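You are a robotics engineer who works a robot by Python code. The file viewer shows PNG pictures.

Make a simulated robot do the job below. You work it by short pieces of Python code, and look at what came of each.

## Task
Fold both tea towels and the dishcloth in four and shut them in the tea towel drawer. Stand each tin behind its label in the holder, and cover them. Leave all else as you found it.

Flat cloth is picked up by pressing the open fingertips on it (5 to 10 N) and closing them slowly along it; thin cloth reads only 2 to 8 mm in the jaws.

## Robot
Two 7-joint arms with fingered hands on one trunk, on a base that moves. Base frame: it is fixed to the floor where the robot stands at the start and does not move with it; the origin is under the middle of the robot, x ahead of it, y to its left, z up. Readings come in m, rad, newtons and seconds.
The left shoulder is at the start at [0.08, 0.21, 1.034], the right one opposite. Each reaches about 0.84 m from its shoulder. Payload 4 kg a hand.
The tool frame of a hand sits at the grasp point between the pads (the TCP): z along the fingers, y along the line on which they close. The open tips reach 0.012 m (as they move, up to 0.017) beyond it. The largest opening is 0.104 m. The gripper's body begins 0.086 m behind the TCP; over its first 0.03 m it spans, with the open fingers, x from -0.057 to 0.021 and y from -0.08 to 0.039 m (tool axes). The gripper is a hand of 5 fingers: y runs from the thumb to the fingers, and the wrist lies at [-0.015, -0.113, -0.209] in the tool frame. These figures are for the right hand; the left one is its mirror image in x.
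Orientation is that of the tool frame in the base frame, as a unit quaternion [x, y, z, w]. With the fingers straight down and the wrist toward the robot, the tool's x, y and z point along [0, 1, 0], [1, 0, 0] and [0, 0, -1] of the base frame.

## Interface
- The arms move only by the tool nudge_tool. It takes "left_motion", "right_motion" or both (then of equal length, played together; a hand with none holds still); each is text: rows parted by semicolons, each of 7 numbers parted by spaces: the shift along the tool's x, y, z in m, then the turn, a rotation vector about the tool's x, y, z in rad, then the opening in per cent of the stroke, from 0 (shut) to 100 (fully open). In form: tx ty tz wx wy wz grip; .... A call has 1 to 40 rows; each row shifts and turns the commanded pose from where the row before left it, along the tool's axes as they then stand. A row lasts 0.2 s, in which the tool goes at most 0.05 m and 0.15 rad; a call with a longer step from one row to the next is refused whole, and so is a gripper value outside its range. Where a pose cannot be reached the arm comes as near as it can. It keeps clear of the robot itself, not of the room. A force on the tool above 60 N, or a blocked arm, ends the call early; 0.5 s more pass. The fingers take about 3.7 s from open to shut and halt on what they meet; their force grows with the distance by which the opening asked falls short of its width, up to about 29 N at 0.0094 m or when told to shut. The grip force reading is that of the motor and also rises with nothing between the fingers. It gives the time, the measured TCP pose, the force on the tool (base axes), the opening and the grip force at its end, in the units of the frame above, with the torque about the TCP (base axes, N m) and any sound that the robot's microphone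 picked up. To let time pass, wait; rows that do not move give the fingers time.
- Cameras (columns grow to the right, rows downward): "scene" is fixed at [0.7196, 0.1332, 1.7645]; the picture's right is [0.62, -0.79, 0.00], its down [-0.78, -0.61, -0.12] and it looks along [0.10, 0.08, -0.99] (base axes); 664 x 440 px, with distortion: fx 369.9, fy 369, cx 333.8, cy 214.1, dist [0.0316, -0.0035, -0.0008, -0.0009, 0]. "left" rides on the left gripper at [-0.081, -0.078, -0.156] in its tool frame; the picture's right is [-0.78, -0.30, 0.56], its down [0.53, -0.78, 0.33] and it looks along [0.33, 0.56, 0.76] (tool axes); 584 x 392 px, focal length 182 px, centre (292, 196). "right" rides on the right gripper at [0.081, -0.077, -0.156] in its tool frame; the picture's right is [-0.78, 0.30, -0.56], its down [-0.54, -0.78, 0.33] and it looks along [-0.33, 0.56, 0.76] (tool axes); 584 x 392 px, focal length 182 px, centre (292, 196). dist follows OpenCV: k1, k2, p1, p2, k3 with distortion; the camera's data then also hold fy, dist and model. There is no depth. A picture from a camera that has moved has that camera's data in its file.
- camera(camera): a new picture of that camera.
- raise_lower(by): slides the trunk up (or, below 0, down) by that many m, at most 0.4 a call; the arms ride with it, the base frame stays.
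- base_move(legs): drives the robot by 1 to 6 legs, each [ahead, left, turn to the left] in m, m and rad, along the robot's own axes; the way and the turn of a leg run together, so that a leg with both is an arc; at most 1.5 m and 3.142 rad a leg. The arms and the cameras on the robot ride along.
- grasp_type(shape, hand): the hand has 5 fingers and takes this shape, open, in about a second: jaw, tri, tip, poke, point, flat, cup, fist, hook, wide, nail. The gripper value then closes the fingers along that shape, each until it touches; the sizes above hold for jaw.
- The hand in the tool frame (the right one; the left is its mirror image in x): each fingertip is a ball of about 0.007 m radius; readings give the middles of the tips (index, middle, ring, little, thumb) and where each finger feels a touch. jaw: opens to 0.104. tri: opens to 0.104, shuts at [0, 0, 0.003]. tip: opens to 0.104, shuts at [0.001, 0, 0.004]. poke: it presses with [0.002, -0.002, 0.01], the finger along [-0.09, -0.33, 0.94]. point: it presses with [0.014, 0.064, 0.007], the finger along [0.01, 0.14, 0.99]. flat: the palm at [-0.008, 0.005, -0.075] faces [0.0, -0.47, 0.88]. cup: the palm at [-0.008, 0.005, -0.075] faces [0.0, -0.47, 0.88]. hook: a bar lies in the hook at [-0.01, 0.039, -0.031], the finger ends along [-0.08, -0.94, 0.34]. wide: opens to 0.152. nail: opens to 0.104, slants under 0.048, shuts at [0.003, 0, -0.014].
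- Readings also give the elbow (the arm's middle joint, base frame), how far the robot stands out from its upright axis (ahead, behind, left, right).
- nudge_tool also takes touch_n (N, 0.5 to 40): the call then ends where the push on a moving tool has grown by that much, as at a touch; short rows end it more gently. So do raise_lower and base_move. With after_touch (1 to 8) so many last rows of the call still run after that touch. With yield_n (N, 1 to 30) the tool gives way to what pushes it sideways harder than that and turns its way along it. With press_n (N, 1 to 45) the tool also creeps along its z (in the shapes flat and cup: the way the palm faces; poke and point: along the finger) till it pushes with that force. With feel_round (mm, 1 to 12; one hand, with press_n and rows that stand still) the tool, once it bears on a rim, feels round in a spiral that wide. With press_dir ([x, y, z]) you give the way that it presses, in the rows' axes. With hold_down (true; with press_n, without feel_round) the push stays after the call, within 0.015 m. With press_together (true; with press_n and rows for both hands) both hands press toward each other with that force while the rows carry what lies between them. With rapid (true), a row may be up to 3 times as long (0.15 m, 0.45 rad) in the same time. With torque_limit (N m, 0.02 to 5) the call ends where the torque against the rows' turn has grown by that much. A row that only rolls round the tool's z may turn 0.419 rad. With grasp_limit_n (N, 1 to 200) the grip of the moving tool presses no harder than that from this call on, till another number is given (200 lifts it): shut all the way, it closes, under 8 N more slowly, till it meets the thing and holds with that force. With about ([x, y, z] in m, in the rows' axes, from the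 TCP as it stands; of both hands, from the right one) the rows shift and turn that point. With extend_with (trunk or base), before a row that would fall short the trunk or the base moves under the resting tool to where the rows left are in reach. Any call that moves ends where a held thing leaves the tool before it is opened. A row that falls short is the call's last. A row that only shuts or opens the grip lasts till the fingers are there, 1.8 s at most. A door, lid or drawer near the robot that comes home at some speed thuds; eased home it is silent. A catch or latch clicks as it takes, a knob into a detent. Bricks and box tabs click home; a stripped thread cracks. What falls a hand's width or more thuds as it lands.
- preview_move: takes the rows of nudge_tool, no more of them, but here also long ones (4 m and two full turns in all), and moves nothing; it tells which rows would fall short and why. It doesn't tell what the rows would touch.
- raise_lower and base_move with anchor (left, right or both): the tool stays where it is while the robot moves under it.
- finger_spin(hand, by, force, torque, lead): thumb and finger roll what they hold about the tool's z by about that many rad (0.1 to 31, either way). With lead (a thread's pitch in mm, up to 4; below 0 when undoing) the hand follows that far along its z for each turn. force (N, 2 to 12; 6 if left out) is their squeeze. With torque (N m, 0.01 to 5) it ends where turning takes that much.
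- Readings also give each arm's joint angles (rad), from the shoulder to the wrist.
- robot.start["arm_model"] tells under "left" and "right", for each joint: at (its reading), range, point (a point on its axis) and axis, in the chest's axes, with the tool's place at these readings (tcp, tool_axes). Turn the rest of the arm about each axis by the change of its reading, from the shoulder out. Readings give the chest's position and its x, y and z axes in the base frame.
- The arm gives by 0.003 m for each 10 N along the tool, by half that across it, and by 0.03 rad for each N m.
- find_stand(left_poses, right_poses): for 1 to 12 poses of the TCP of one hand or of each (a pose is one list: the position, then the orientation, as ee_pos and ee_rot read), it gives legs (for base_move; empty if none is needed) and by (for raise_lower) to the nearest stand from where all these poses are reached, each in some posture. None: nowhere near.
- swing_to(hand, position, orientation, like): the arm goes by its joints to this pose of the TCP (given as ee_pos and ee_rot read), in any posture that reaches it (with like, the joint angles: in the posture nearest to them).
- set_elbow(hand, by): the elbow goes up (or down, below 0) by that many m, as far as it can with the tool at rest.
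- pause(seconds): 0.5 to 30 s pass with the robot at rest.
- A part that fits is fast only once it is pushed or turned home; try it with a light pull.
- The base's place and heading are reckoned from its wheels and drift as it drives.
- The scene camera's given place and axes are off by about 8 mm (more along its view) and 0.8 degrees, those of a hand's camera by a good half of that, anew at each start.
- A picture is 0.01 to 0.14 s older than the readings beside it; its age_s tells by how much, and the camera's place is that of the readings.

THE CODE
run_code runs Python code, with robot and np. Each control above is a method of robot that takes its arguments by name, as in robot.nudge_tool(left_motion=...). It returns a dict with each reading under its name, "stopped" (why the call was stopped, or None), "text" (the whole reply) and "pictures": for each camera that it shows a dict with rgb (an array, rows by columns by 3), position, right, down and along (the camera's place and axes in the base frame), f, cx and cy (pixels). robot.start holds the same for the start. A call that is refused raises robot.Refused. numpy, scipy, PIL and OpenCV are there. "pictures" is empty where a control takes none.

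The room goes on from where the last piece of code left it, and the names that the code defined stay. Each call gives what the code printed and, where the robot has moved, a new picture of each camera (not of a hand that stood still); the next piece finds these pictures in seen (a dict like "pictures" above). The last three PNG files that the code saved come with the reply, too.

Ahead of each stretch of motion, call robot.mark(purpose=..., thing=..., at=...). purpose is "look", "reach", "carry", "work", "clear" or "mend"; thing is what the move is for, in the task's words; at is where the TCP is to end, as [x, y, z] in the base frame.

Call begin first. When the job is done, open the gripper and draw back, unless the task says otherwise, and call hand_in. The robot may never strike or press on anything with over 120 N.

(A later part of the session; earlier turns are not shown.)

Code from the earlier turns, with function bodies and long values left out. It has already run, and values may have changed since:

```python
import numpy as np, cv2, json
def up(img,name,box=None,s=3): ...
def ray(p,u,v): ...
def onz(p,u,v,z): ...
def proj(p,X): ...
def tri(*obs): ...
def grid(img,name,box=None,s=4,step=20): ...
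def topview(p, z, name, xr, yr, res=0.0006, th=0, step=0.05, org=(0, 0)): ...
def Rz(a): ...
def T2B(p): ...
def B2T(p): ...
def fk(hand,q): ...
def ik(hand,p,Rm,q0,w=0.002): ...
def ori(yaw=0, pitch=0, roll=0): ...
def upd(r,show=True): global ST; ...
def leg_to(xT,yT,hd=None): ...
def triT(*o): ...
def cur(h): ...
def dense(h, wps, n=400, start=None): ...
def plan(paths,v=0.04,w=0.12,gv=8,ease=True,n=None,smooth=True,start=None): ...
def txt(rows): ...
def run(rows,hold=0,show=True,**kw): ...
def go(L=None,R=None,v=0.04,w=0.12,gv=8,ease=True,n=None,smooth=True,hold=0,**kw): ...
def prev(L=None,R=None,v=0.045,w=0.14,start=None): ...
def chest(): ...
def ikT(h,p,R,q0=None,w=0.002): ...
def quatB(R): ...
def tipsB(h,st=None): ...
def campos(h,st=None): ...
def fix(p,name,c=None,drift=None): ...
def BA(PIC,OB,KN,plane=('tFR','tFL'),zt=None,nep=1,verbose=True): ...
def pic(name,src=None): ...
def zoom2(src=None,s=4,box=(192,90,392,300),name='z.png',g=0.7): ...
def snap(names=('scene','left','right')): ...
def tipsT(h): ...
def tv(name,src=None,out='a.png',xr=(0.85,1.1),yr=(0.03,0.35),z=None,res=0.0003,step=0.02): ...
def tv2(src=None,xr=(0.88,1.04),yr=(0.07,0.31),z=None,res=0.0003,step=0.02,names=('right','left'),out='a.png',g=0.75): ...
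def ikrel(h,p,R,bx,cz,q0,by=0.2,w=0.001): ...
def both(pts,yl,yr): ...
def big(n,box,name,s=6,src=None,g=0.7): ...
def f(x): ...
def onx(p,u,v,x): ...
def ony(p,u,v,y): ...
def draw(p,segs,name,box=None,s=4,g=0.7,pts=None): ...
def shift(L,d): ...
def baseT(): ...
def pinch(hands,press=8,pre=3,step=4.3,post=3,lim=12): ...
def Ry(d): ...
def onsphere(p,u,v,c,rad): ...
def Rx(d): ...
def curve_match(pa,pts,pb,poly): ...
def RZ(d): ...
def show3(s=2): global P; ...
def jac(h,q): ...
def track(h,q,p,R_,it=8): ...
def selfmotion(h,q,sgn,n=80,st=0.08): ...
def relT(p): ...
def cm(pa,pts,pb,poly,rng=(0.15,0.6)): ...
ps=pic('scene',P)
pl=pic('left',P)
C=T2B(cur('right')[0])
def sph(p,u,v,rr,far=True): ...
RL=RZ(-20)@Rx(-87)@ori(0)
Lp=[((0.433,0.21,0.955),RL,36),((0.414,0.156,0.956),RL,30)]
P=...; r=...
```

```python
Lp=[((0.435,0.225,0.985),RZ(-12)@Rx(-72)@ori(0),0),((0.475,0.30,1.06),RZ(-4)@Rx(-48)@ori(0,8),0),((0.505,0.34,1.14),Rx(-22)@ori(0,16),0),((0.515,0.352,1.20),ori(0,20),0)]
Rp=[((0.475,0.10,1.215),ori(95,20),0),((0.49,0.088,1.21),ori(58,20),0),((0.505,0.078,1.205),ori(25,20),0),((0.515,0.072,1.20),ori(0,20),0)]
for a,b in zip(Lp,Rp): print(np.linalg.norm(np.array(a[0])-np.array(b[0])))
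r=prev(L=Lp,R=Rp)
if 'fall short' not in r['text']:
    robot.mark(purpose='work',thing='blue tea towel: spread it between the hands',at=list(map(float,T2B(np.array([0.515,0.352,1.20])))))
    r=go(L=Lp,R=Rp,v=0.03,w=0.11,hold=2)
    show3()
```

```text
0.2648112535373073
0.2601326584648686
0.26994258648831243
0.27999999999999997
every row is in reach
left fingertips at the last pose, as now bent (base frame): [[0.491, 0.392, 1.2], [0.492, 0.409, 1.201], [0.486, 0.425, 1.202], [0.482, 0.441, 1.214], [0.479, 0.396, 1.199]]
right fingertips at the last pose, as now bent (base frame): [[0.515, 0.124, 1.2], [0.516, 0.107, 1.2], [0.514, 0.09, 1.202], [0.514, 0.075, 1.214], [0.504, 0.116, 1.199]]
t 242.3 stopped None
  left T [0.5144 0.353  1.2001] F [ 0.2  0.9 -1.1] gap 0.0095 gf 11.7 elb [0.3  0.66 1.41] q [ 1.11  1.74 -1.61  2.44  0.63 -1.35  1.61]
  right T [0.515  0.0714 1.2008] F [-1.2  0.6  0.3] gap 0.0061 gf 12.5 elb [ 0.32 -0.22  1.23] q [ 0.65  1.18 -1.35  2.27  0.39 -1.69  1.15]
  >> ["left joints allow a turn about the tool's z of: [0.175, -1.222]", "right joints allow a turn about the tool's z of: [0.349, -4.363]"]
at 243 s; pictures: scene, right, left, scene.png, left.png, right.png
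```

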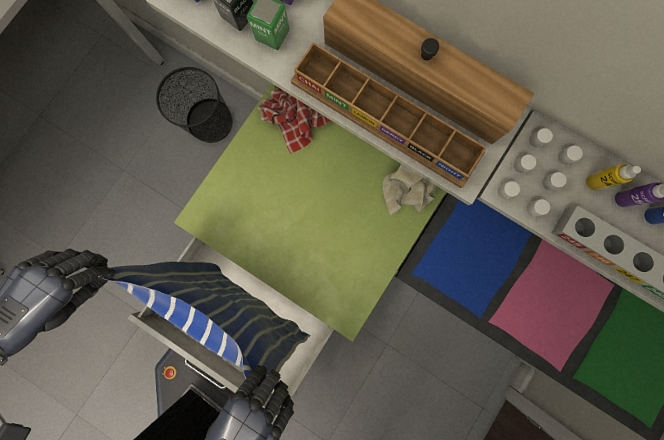

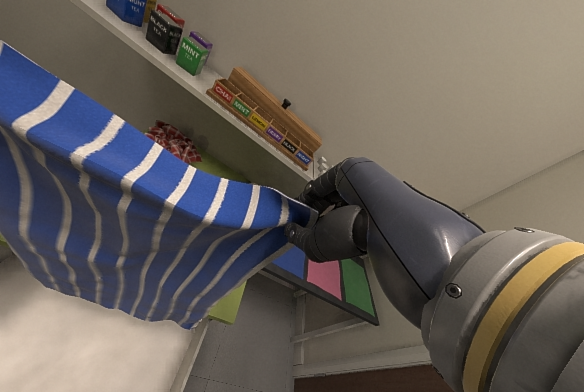

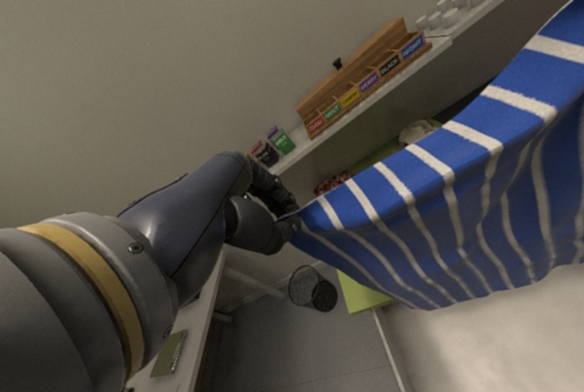

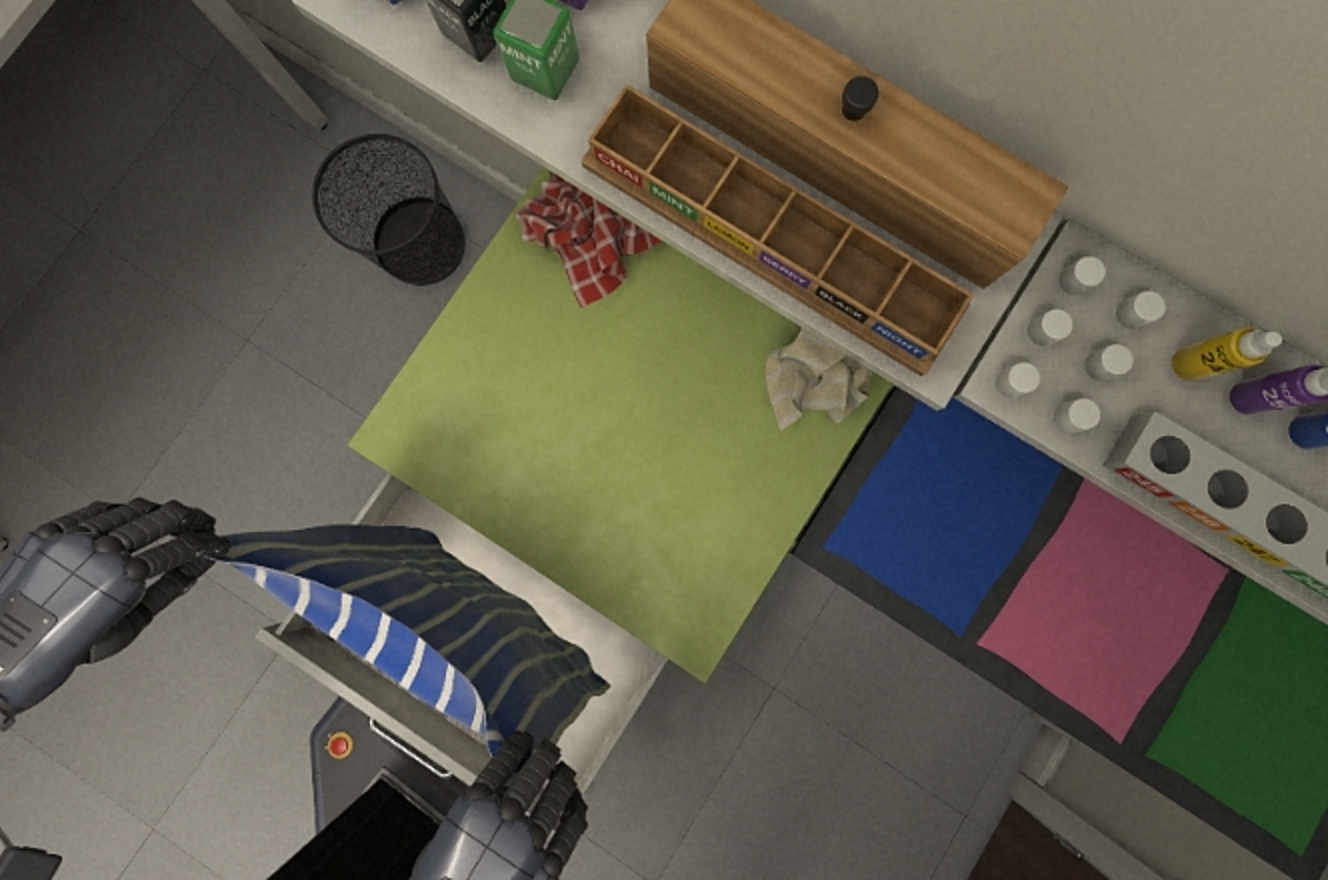

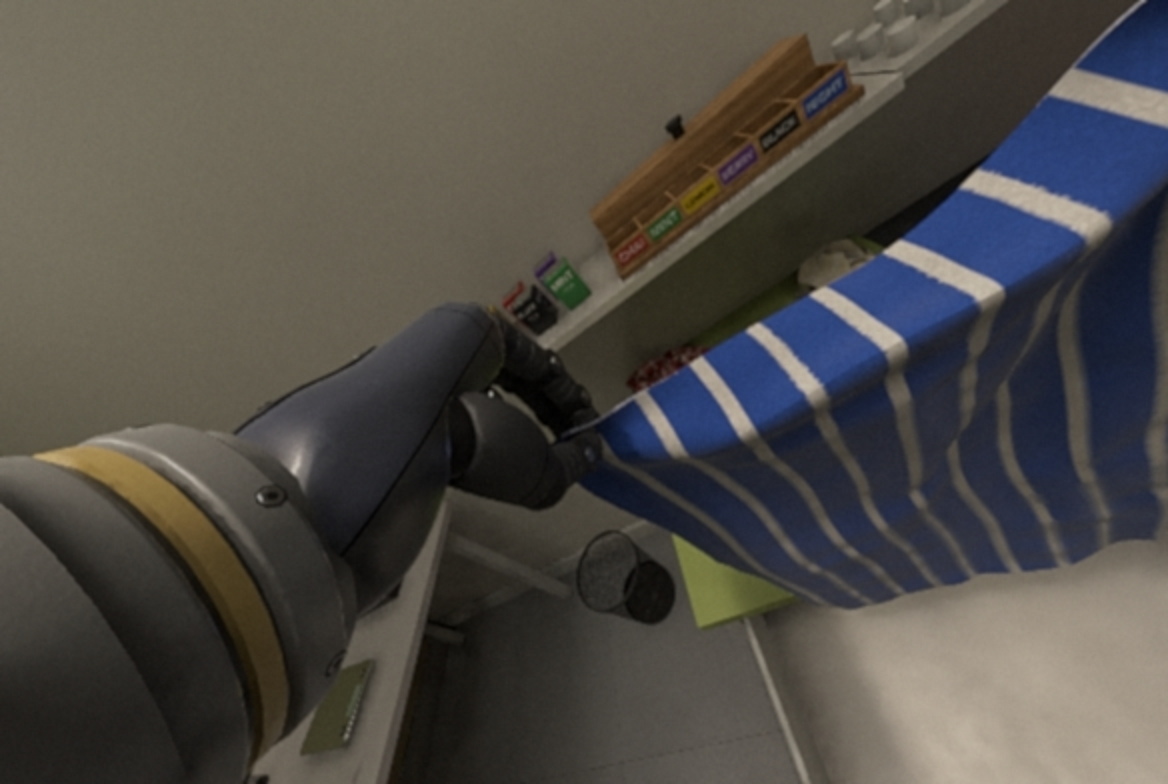

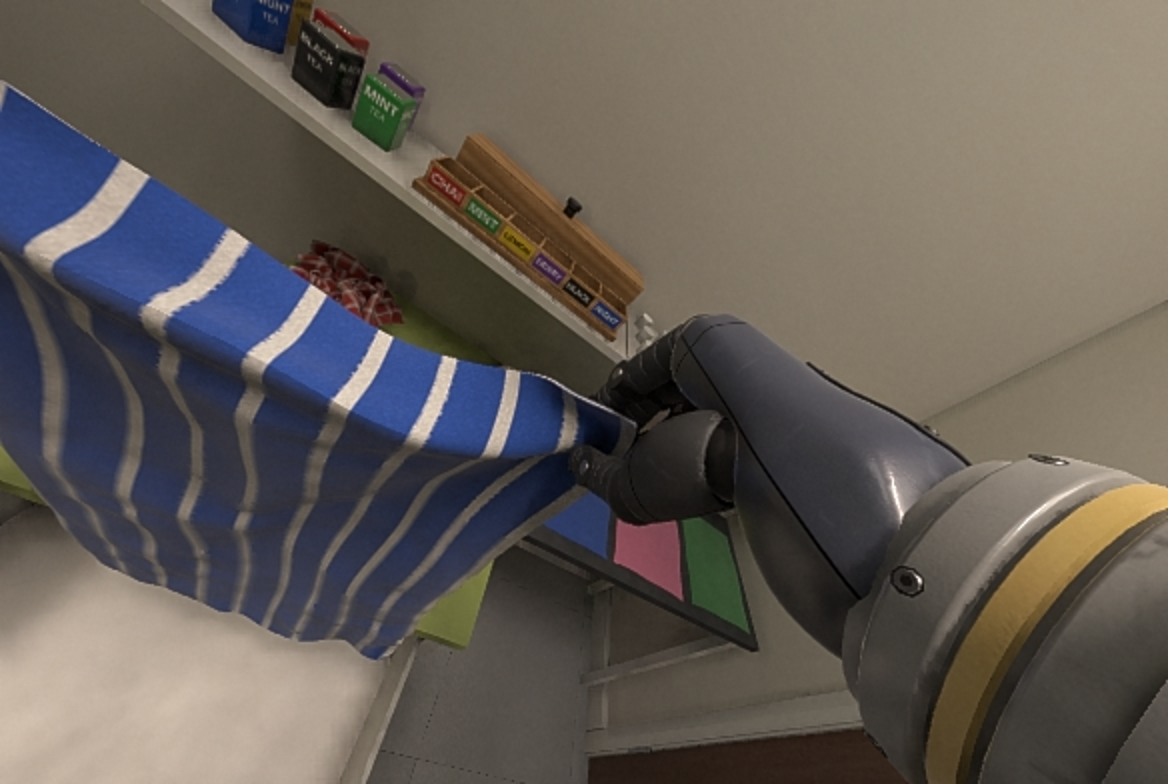

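```python
P=snap()
big('right',(20,240,230,345),'/tmp/a.png',s=5,src=P)
big('left',(370,240,584,320),'/tmp/b.png',s=5,src=P)
big('scene',(170,245,320,365),'/tmp/c.png',s=7,src=P)
```

```text
at 245 s; pictures: a.png, b.png, c.png
```

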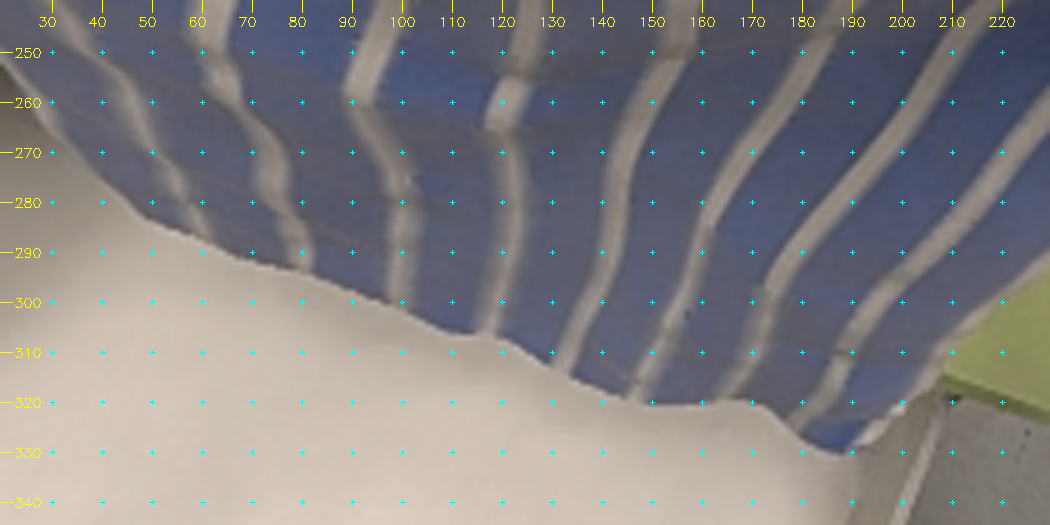

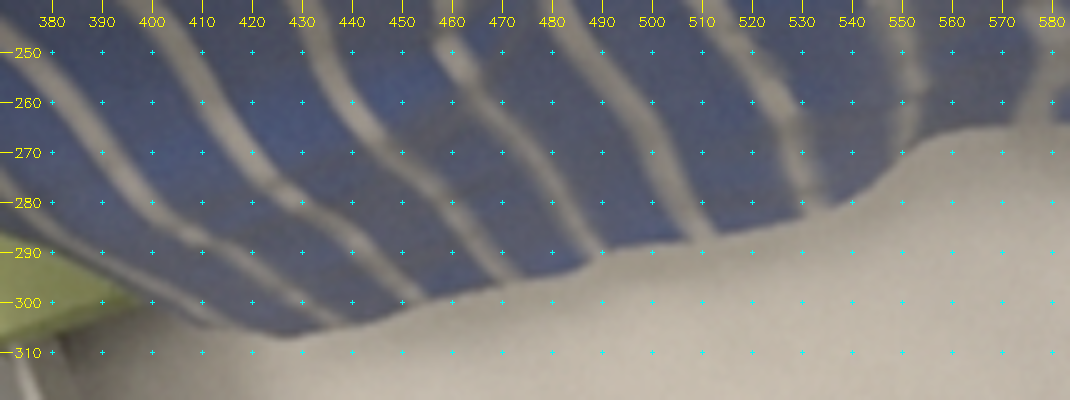

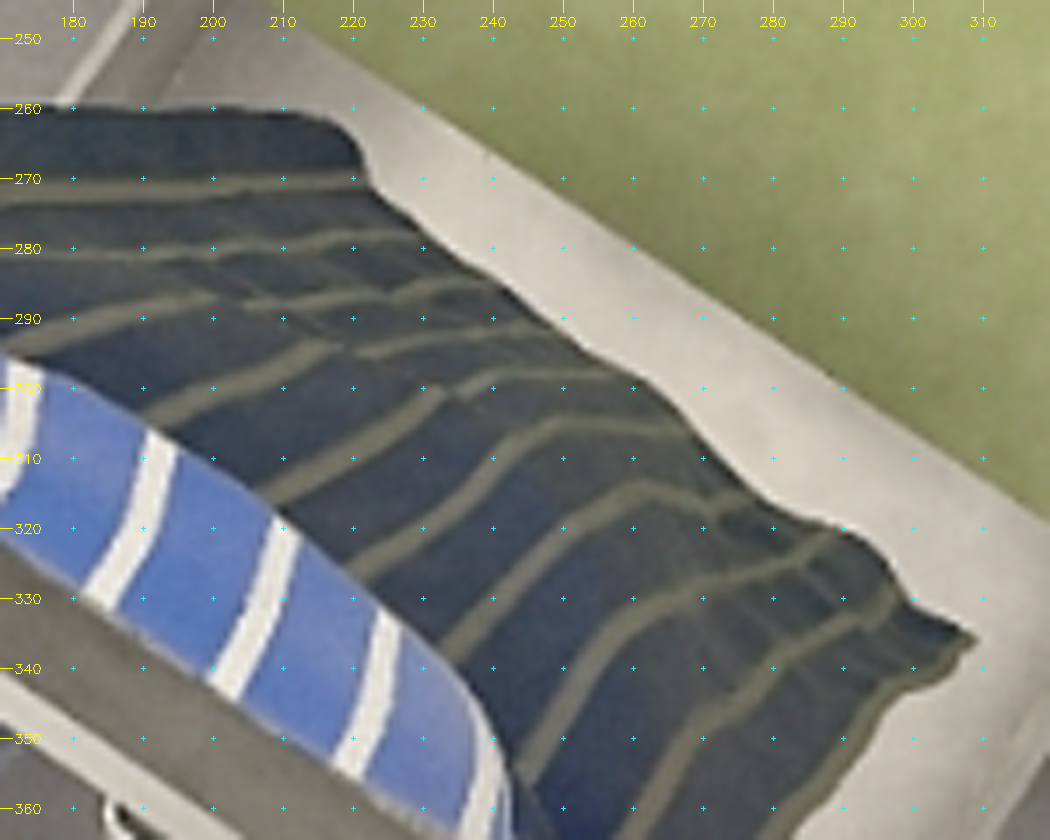

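```python
ps,pl,pr=pic('scene',P),pic('left',P),pic('right',P)
S_=[(222,270.5),(229,277.5),(239,284.5),(248,291),(259,298),(268,306),(277,316),(288,321),(298,329)]
L_=[(414,305),(437,304.5),(454,299.5),(473,296),(489,290),(511,287),(533,282),(550,270),(576,264.5)]
R_=[None,(61,288),(81,294),(99.5,301.5),(117.5,307),(132,314),(146.5,319.5),(164.5,320),(178,326)]
for i in range(9):
    o=[(ps,*S_[i]),(pl,*L_[i])]+([(pr,*R_[i])] if R_[i] else [])
    print(i,triT(*o))
```

```text
0 (array([0.5336, 0.3276, 0.7407]), [0.0082, 0.0082])
1 (array([0.5243, 0.292 , 0.7348]), [0.002, 0.0017, 0.0014])
2 (array([0.5234, 0.2568, 0.7385]), [0.0029, 0.0026, 0.0013])
3 (array([0.5206, 0.2229, 0.7374]), [0.0065, 0.0043, 0.0023])
4 (array([0.5213, 0.189 , 0.7352]), [0.0049, 0.0022, 0.003])
5 (array([0.5161, 0.1559, 0.7365]), [0.0055, 0.0033, 0.0024])
6 (array([0.5107, 0.123 , 0.7473]), [0.0023, 0.0017, 0.0007])
7 (array([0.5174, 0.0904, 0.7564]), [0.0026, 0.0012, 0.0018])
8 (array([0.5141, 0.0569, 0.7558]), [0.0026, 0.0014, 0.0016])
at 245 s; pictures: none, as the robot has not moved
```

```python
def both(path,yl=0.356,yr=0.069,dzl=0.0,dzr=-0.012,dxl=0,dxr=0,g=0):
    return dict(L=[((x+dxl,yl,z+dzl),ori(0,p),g) for x,z,p in path],R=[((x+dxr,yr,z+dzr),ori(0,p),g) for x,z,p in path])
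A=both([(0.548,1.168,20),(0.60,1.138,17),(0.65,1.09,13),(0.685,1.055,10)])
r=prev(**A)
if 'fall short' not in r['text']:
    robot.mark(purpose='work',thing='blue tea towel: first fold',at=list(map(float,T2B(np.array([0.685,0.356,1.055])))))
    r=go(**A,v=0.022,hold=1)
    show3()
```

```text
every row is in reach
left fingertips at the last pose, as now bent (base frame): [[0.661, 0.41, 1.053], [0.661, 0.427, 1.053], [0.655, 0.443, 1.056], [0.654, 0.459, 1.068], [0.648, 0.414, 1.054]]
right fingertips at the last pose, as now bent (base frame): [[0.686, 0.136, 1.041], [0.685, 0.119, 1.041], [0.683, 0.102, 1.043], [0.685, 0.087, 1.055], [0.673, 0.13, 1.04]]
t 248.0 stopped None
  left T [0.6852 0.3563 1.054 ] F [-0.7  0.6  1.1] gap 0.0095 gf 12.4 elb [0.38 0.61 1.34] q [ 0.8   1.49 -1.9   1.62  0.6  -0.89  1.39]
  right T [0.6848 0.069  1.0421] F [-0.4  1.4  1.7] gap 0.0061 gf 12.1 elb [ 0.34 -0.18  1.21] q [ 0.48  1.09 -1.46  1.42  0.43 -1.06  0.98]
  >> ["left joints allow a turn about the tool's z of: [0.524, -2.618]", "right joints allow a turn about the tool's z of: [1.92, -2.094]"]
at 249 s; pictures: scene, right, left, scene.png, left.png, right.png
```

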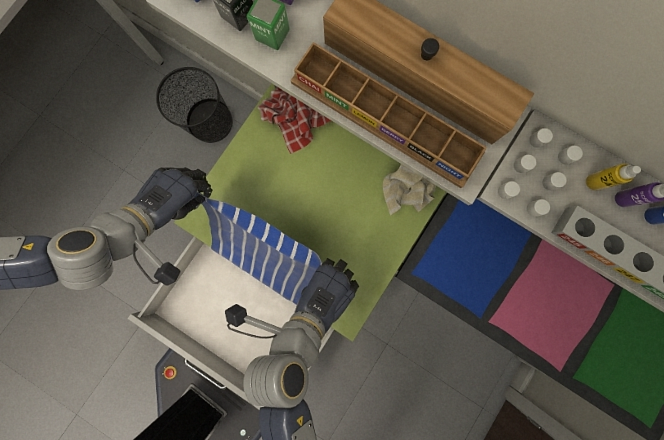

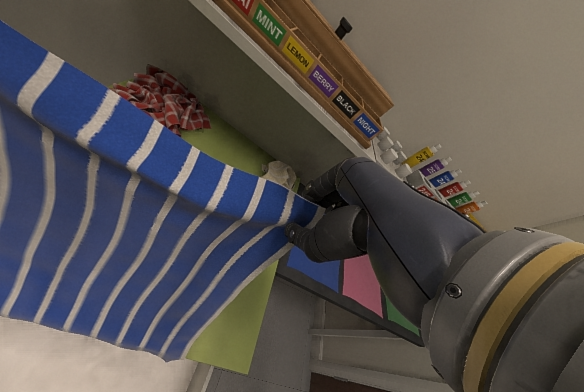

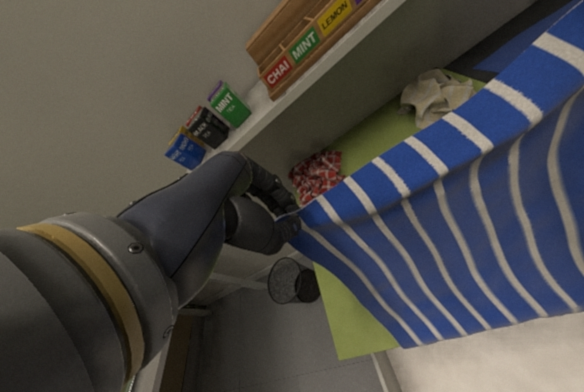

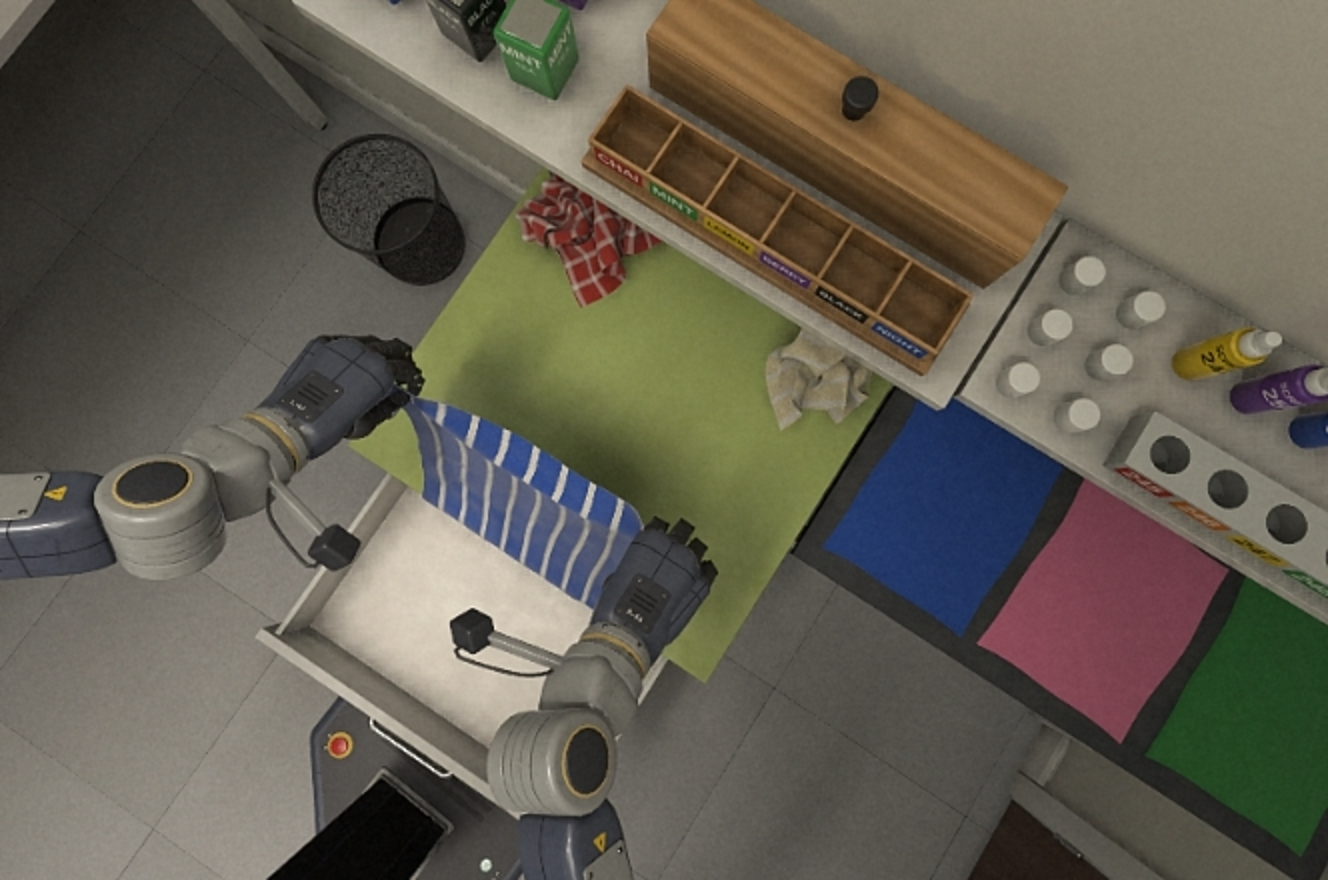

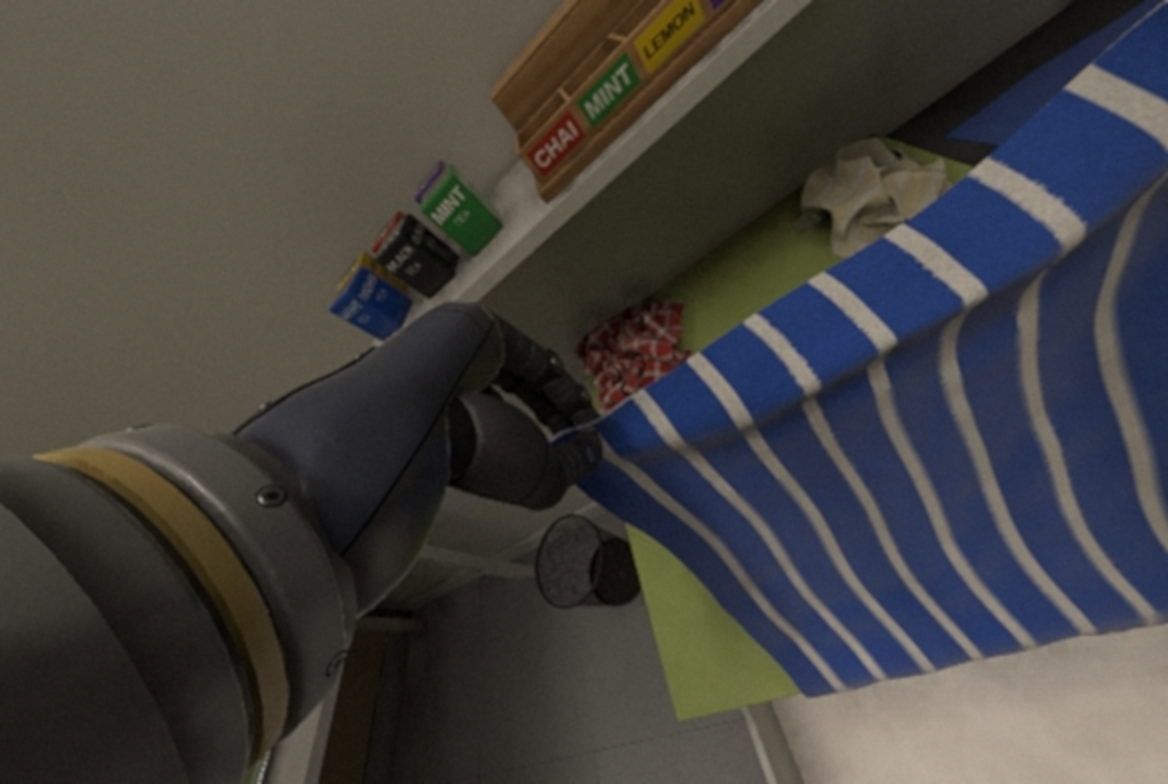

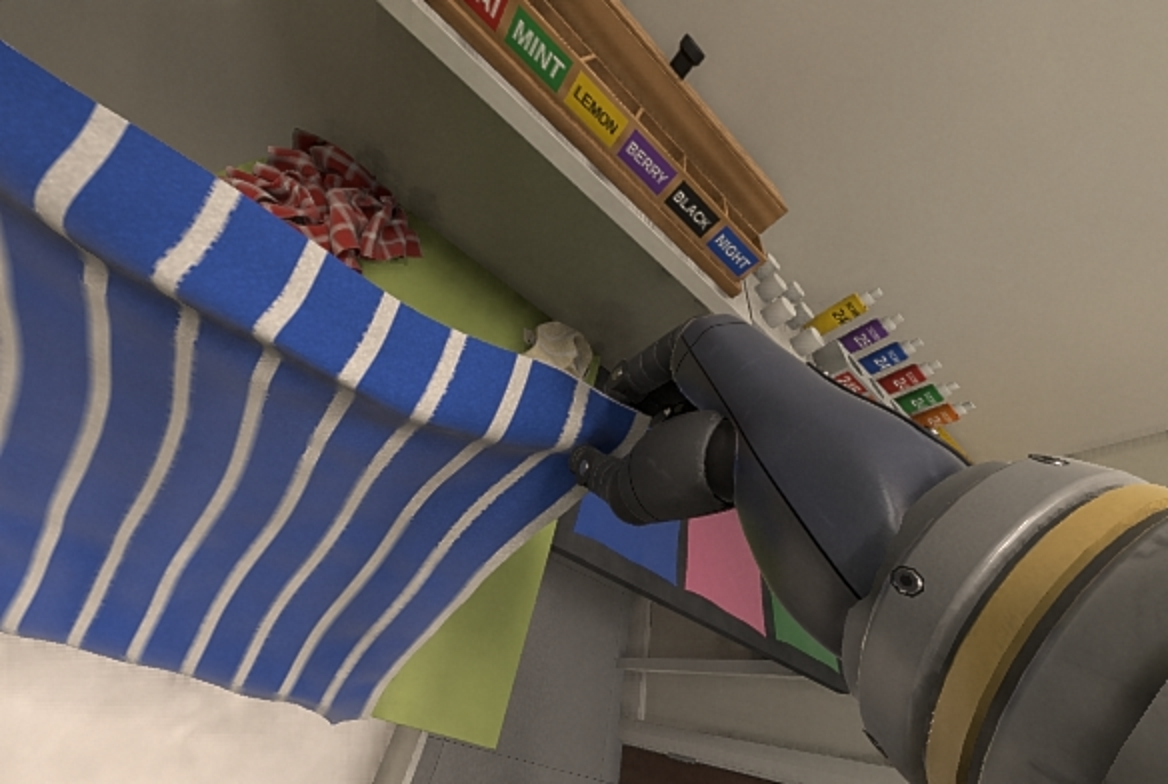

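```python
big('right',(0,290,210,380),'/tmp/a.png',s=5,src=P)
big('left',(370,290,584,365),'/tmp/b.png',s=5,src=P)
big('scene',(195,225,320,320),'/tmp/c.png',s=8,src=P)
```

```text
at 249 s; pictures: a.png, b.png, c.png
```

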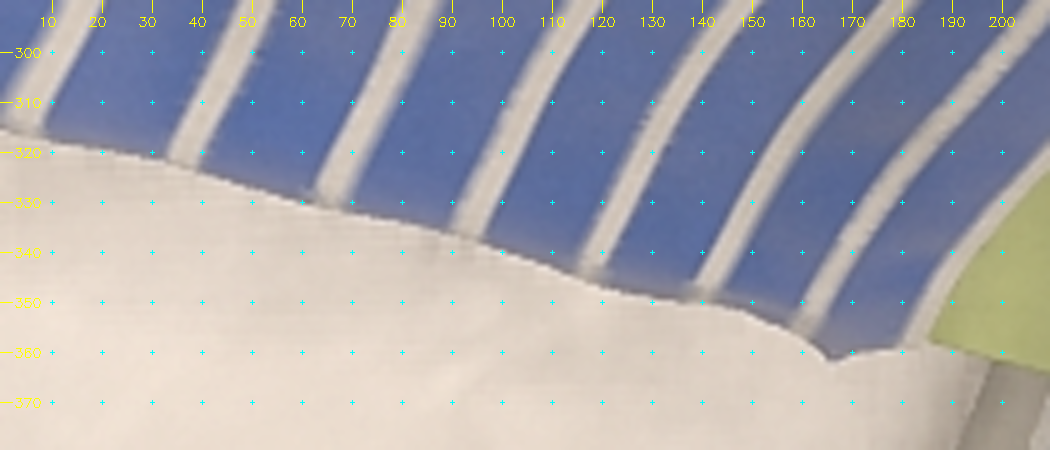

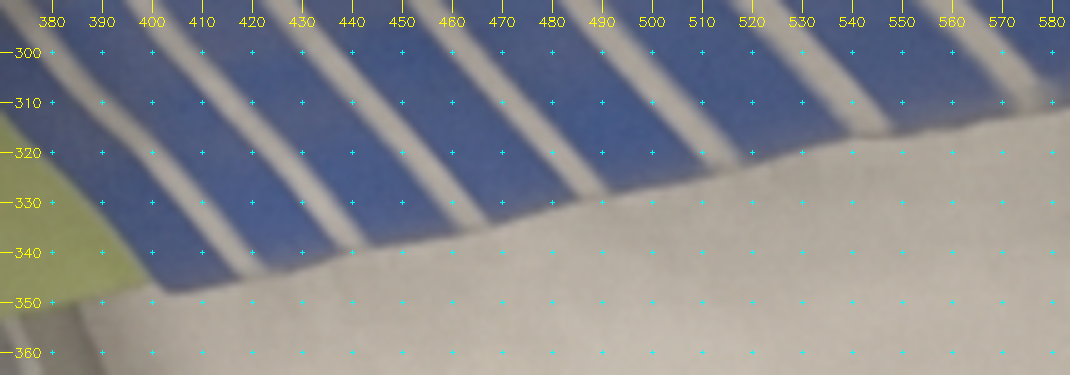

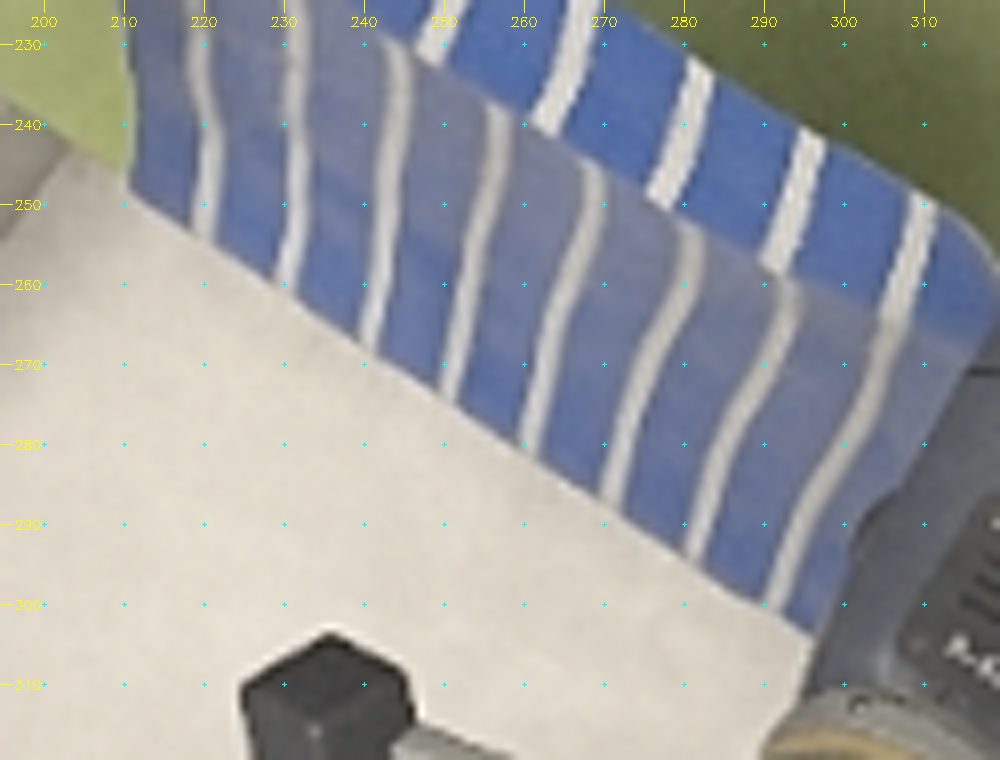

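```python
ps,pl,pr=pic('scene',P),pic('left',P),pic('right',P)
big('left',(280,190,470,360),'/tmp/b.png',s=6,src=P)
big('scene',(190,185,290,285),'/tmp/c.png',s=9,src=P)
big('right',(100,190,320,380),'/tmp/a.png',s=5,src=P)
print(B2T(np.array(pl['position'])),B2T(np.array(pr['position'])))
print(triT((ps,210.5,248),(pl,402.5,348)),triT((ps,219.5,255),(pl,420,345)),triT((ps,250,275),(pl,488,330),(pr,36,322)),triT((ps,270.5,288.5),(pl,545,317),(pr,93,337)),triT((ps,291,301),(pr,140,350)))
```

```text
[0.5757 0.2765 1.1925] [0.5812 0.1495 1.1803]
(array([0.5626, 0.3816, 0.7312]), [0.0026, 0.0026]) (array([0.5607, 0.3499, 0.7338]), [0.0015, 0.0015]) (array([0.5593, 0.248 , 0.7322]), [0.0022, 0.0019, 0.0006]) (array([0.5587, 0.1793, 0.7366]), [0.0031, 0.002, 0.0011]) (array([0.5581, 0.1134, 0.7241]), [0.0039, 0.0039])
at 249 s; pictures: b.png, c.png, a.png
```

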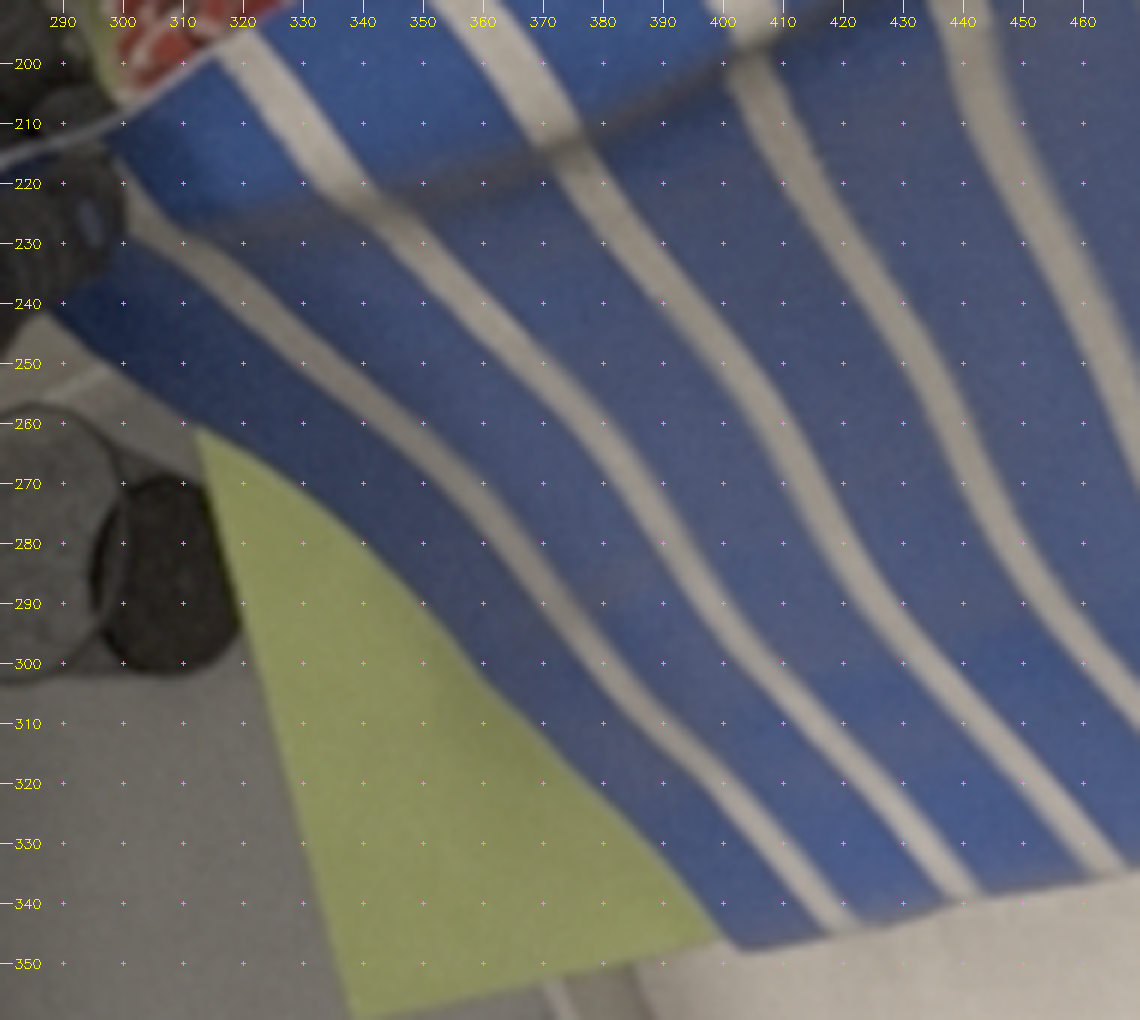

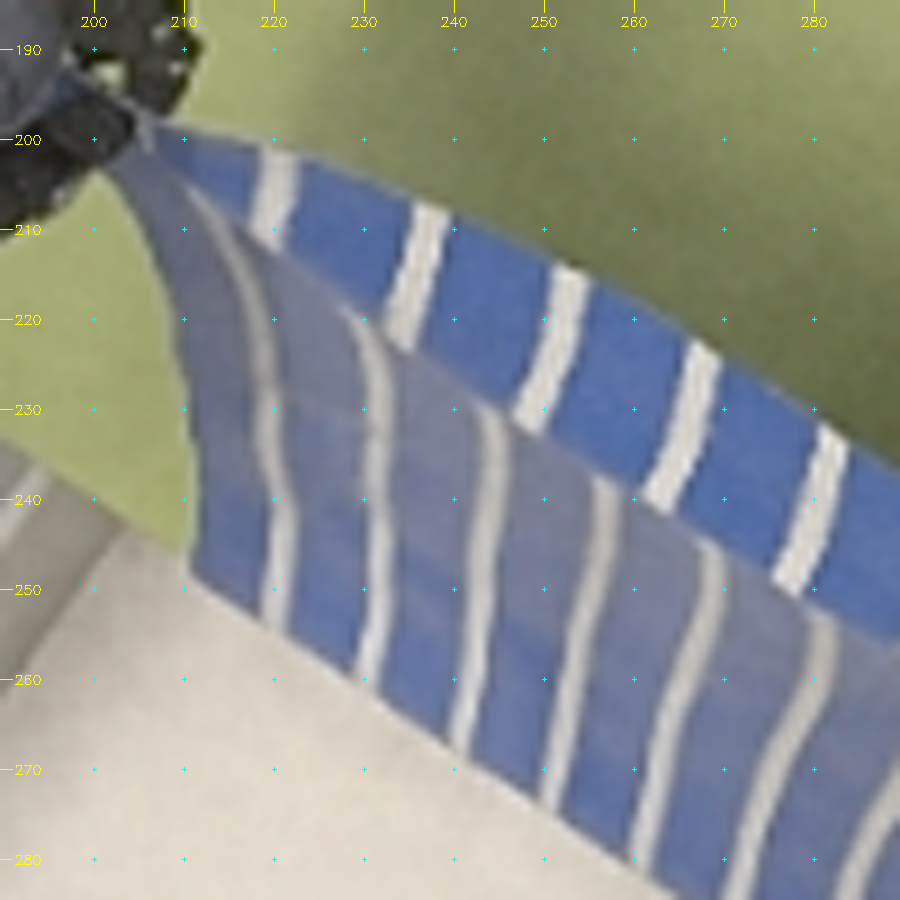

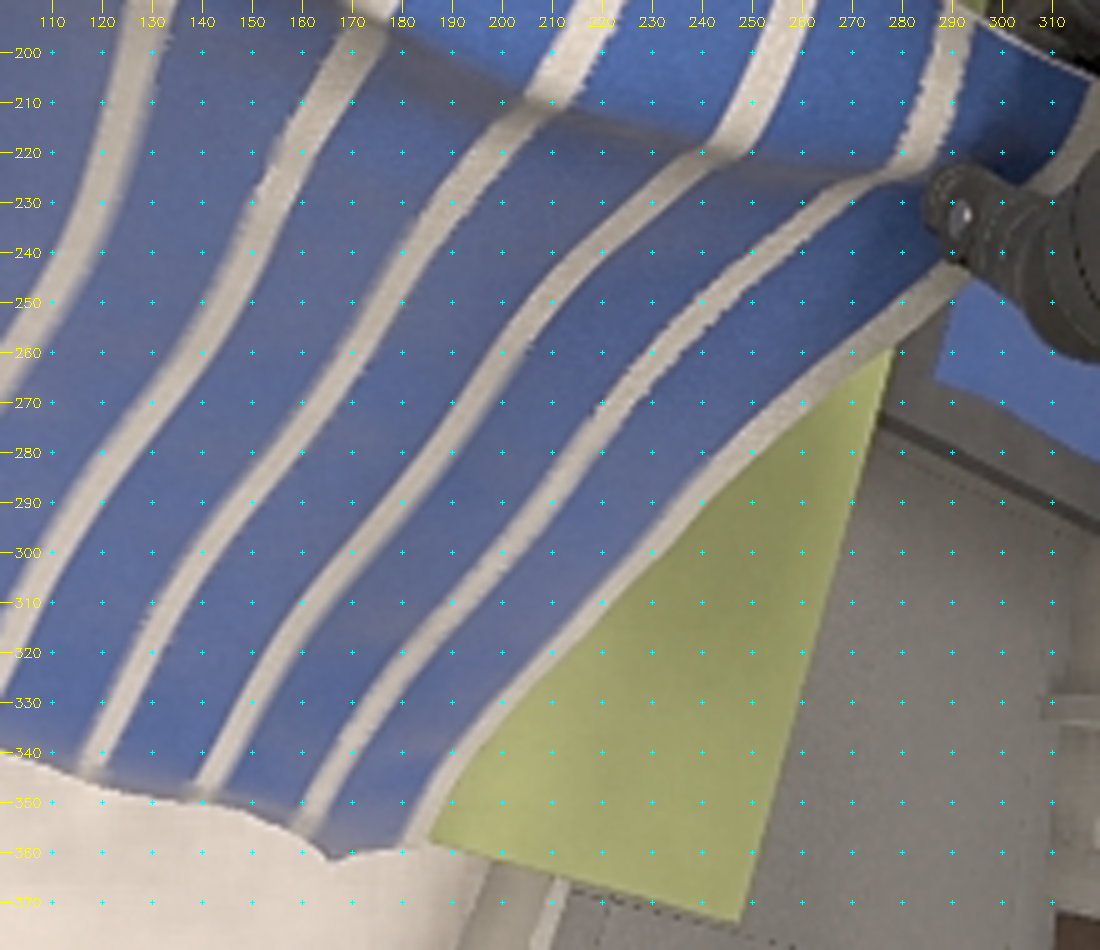

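```python
import cv2
from scipy import ndimage as ndi
def trace(img,seed,v_end,half=7):
    im=img.astype(float); w=ndi.gaussian_filter(im[...,0]-0.55*im[...,2],0.7)
    u,v=seed; out=[]; du=0
    step=-1 if v_end<v else 1
    for vv in range(int(v),v_end,step):
        us=np.arange(int(round(u+du))-half,int(round(u+du))+half+1); us=us[(us>=0)&(us<w.shape[1])]
        p=w[vv,us]; p=np.clip(p-(p.min()+p.max())/2,0,None)
        un=(p*us).sum()/p.sum(); du=0.6*du+0.4*(un-u) if out else 0; u=un; out.append((u,vv))
    return np.array(out)
def match(pa,A,pb,B,every=8,rng=(0.1,0.6)):
    Bd=np.c_[np.interp(np.linspace(0,len(B)-1,len(B)*6),np.arange(len(B)),B[:,0]),np.interp(np.linspace(0,len(B)-1,len(B)*6),np.arange(len(B)),B[:,1])]
    o=np.array(pa['position']); out=[]
    for u,v in A[::every]:
        d=np.array(onz(pa,u,v,o[2]-0.2))-o; d/=np.linalg.norm(d)
        ss=np.arange(*rng,0.001); Q=np.array(proj(pb,o+ss[:,None]*d)).reshape(-1,2)
        D=np.linalg.norm(Q[:,None]-Bd[None],axis=2).min(1); i=D.argmin()
        out.append(np.r_[B2T(o+ss[i]*d),D[i]])
    return np.array(out)
A_=trace(P['right']['rgb'],(67,327),178); B_=trace(P['left']['rgb'],(512,321),185,half=8)
M=match(pr,A_,pl,B_); print(np.round(M,3))
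Q=M[M[:,3]<1.5,:3]; print(np.linalg.norm(np.diff(Q[:,[0,2]],axis=0),axis=1).sum())
```

```text
[[0.562 0.213 0.743 0.093]
 [0.571 0.215 0.754 0.12 ]
 [0.58  0.217 0.762 0.094]
 [0.589 0.218 0.77  0.024]
 [0.597 0.22  0.781 0.082]
 [0.606 0.221 0.793 0.047]
 [0.615 0.221 0.805 0.129]
 [0.624 0.22  0.817 0.127]
 [0.631 0.219 0.833 0.033]
 [0.639 0.218 0.848 0.081]
 [0.646 0.217 0.863 0.123]
 [0.653 0.217 0.878 0.071]
 [0.659 0.217 0.893 0.118]
 [0.664 0.218 0.908 0.167]
 [0.668 0.218 0.921 0.197]
 [0.672 0.219 0.936 0.162]
 [0.674 0.219 0.951 0.234]
 [0.677 0.218 0.966 0.129]
 [0.679 0.217 0.979 0.022]]
0.2689085558326775
at 249 s; pictures: none, as the robot has not moved
```

```python
A=both([(0.68,1.11,16),(0.675,1.153,22)])
r=prev(**A)
if 'fall short' not in r['text']:
    r=go(**A,v=0.022,hold=1)
    P=snap()
    big('right',(0,270,230,392),'/tmp/a.png',s=5,src=P)
    big('left',(350,250,584,365),'/tmp/b.png',s=5,src=P)
    big('scene',(195,225,330,335),'/tmp/c.png',s=8,src=P)
```

```text
every row is in reach
left fingertips at the last pose, as now bent (base frame): [[0.652, 0.409, 1.154], [0.652, 0.425, 1.155], [0.646, 0.442, 1.156], [0.642, 0.457, 1.168], [0.639, 0.413, 1.152]]
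right fingertips at the last pose, as now bent (base frame): [[0.676, 0.136, 1.142], [0.676, 0.119, 1.142], [0.673, 0.101, 1.143], [0.673, 0.086, 1.155], [0.664, 0.13, 1.139]]
t 250.6 stopped None
  left T [0.6757 0.3562 1.1532] F [-1.2 -0.2 -0.8] gap 0.0095 gf 12.1 elb [0.36 0.63 1.37] q [ 0.9   1.62 -1.78  1.85  0.5  -1.01  1.49]
  right T [0.6755 0.0696 1.1407] F [0.3 0.9 0.3] gap 0.0061 gf 12.1 elb [ 0.34 -0.2   1.23] q [ 0.55  1.16 -1.41  1.67  0.3  -1.17  1.06]
  >> ["left joints allow a turn about the tool's z of: [0.349, -2.094]", "right joints allow a turn about the tool's z of: [2.443, -3.491]"]
at 251 s; pictures: scene, right, left, a.png, b.png, c.png
```

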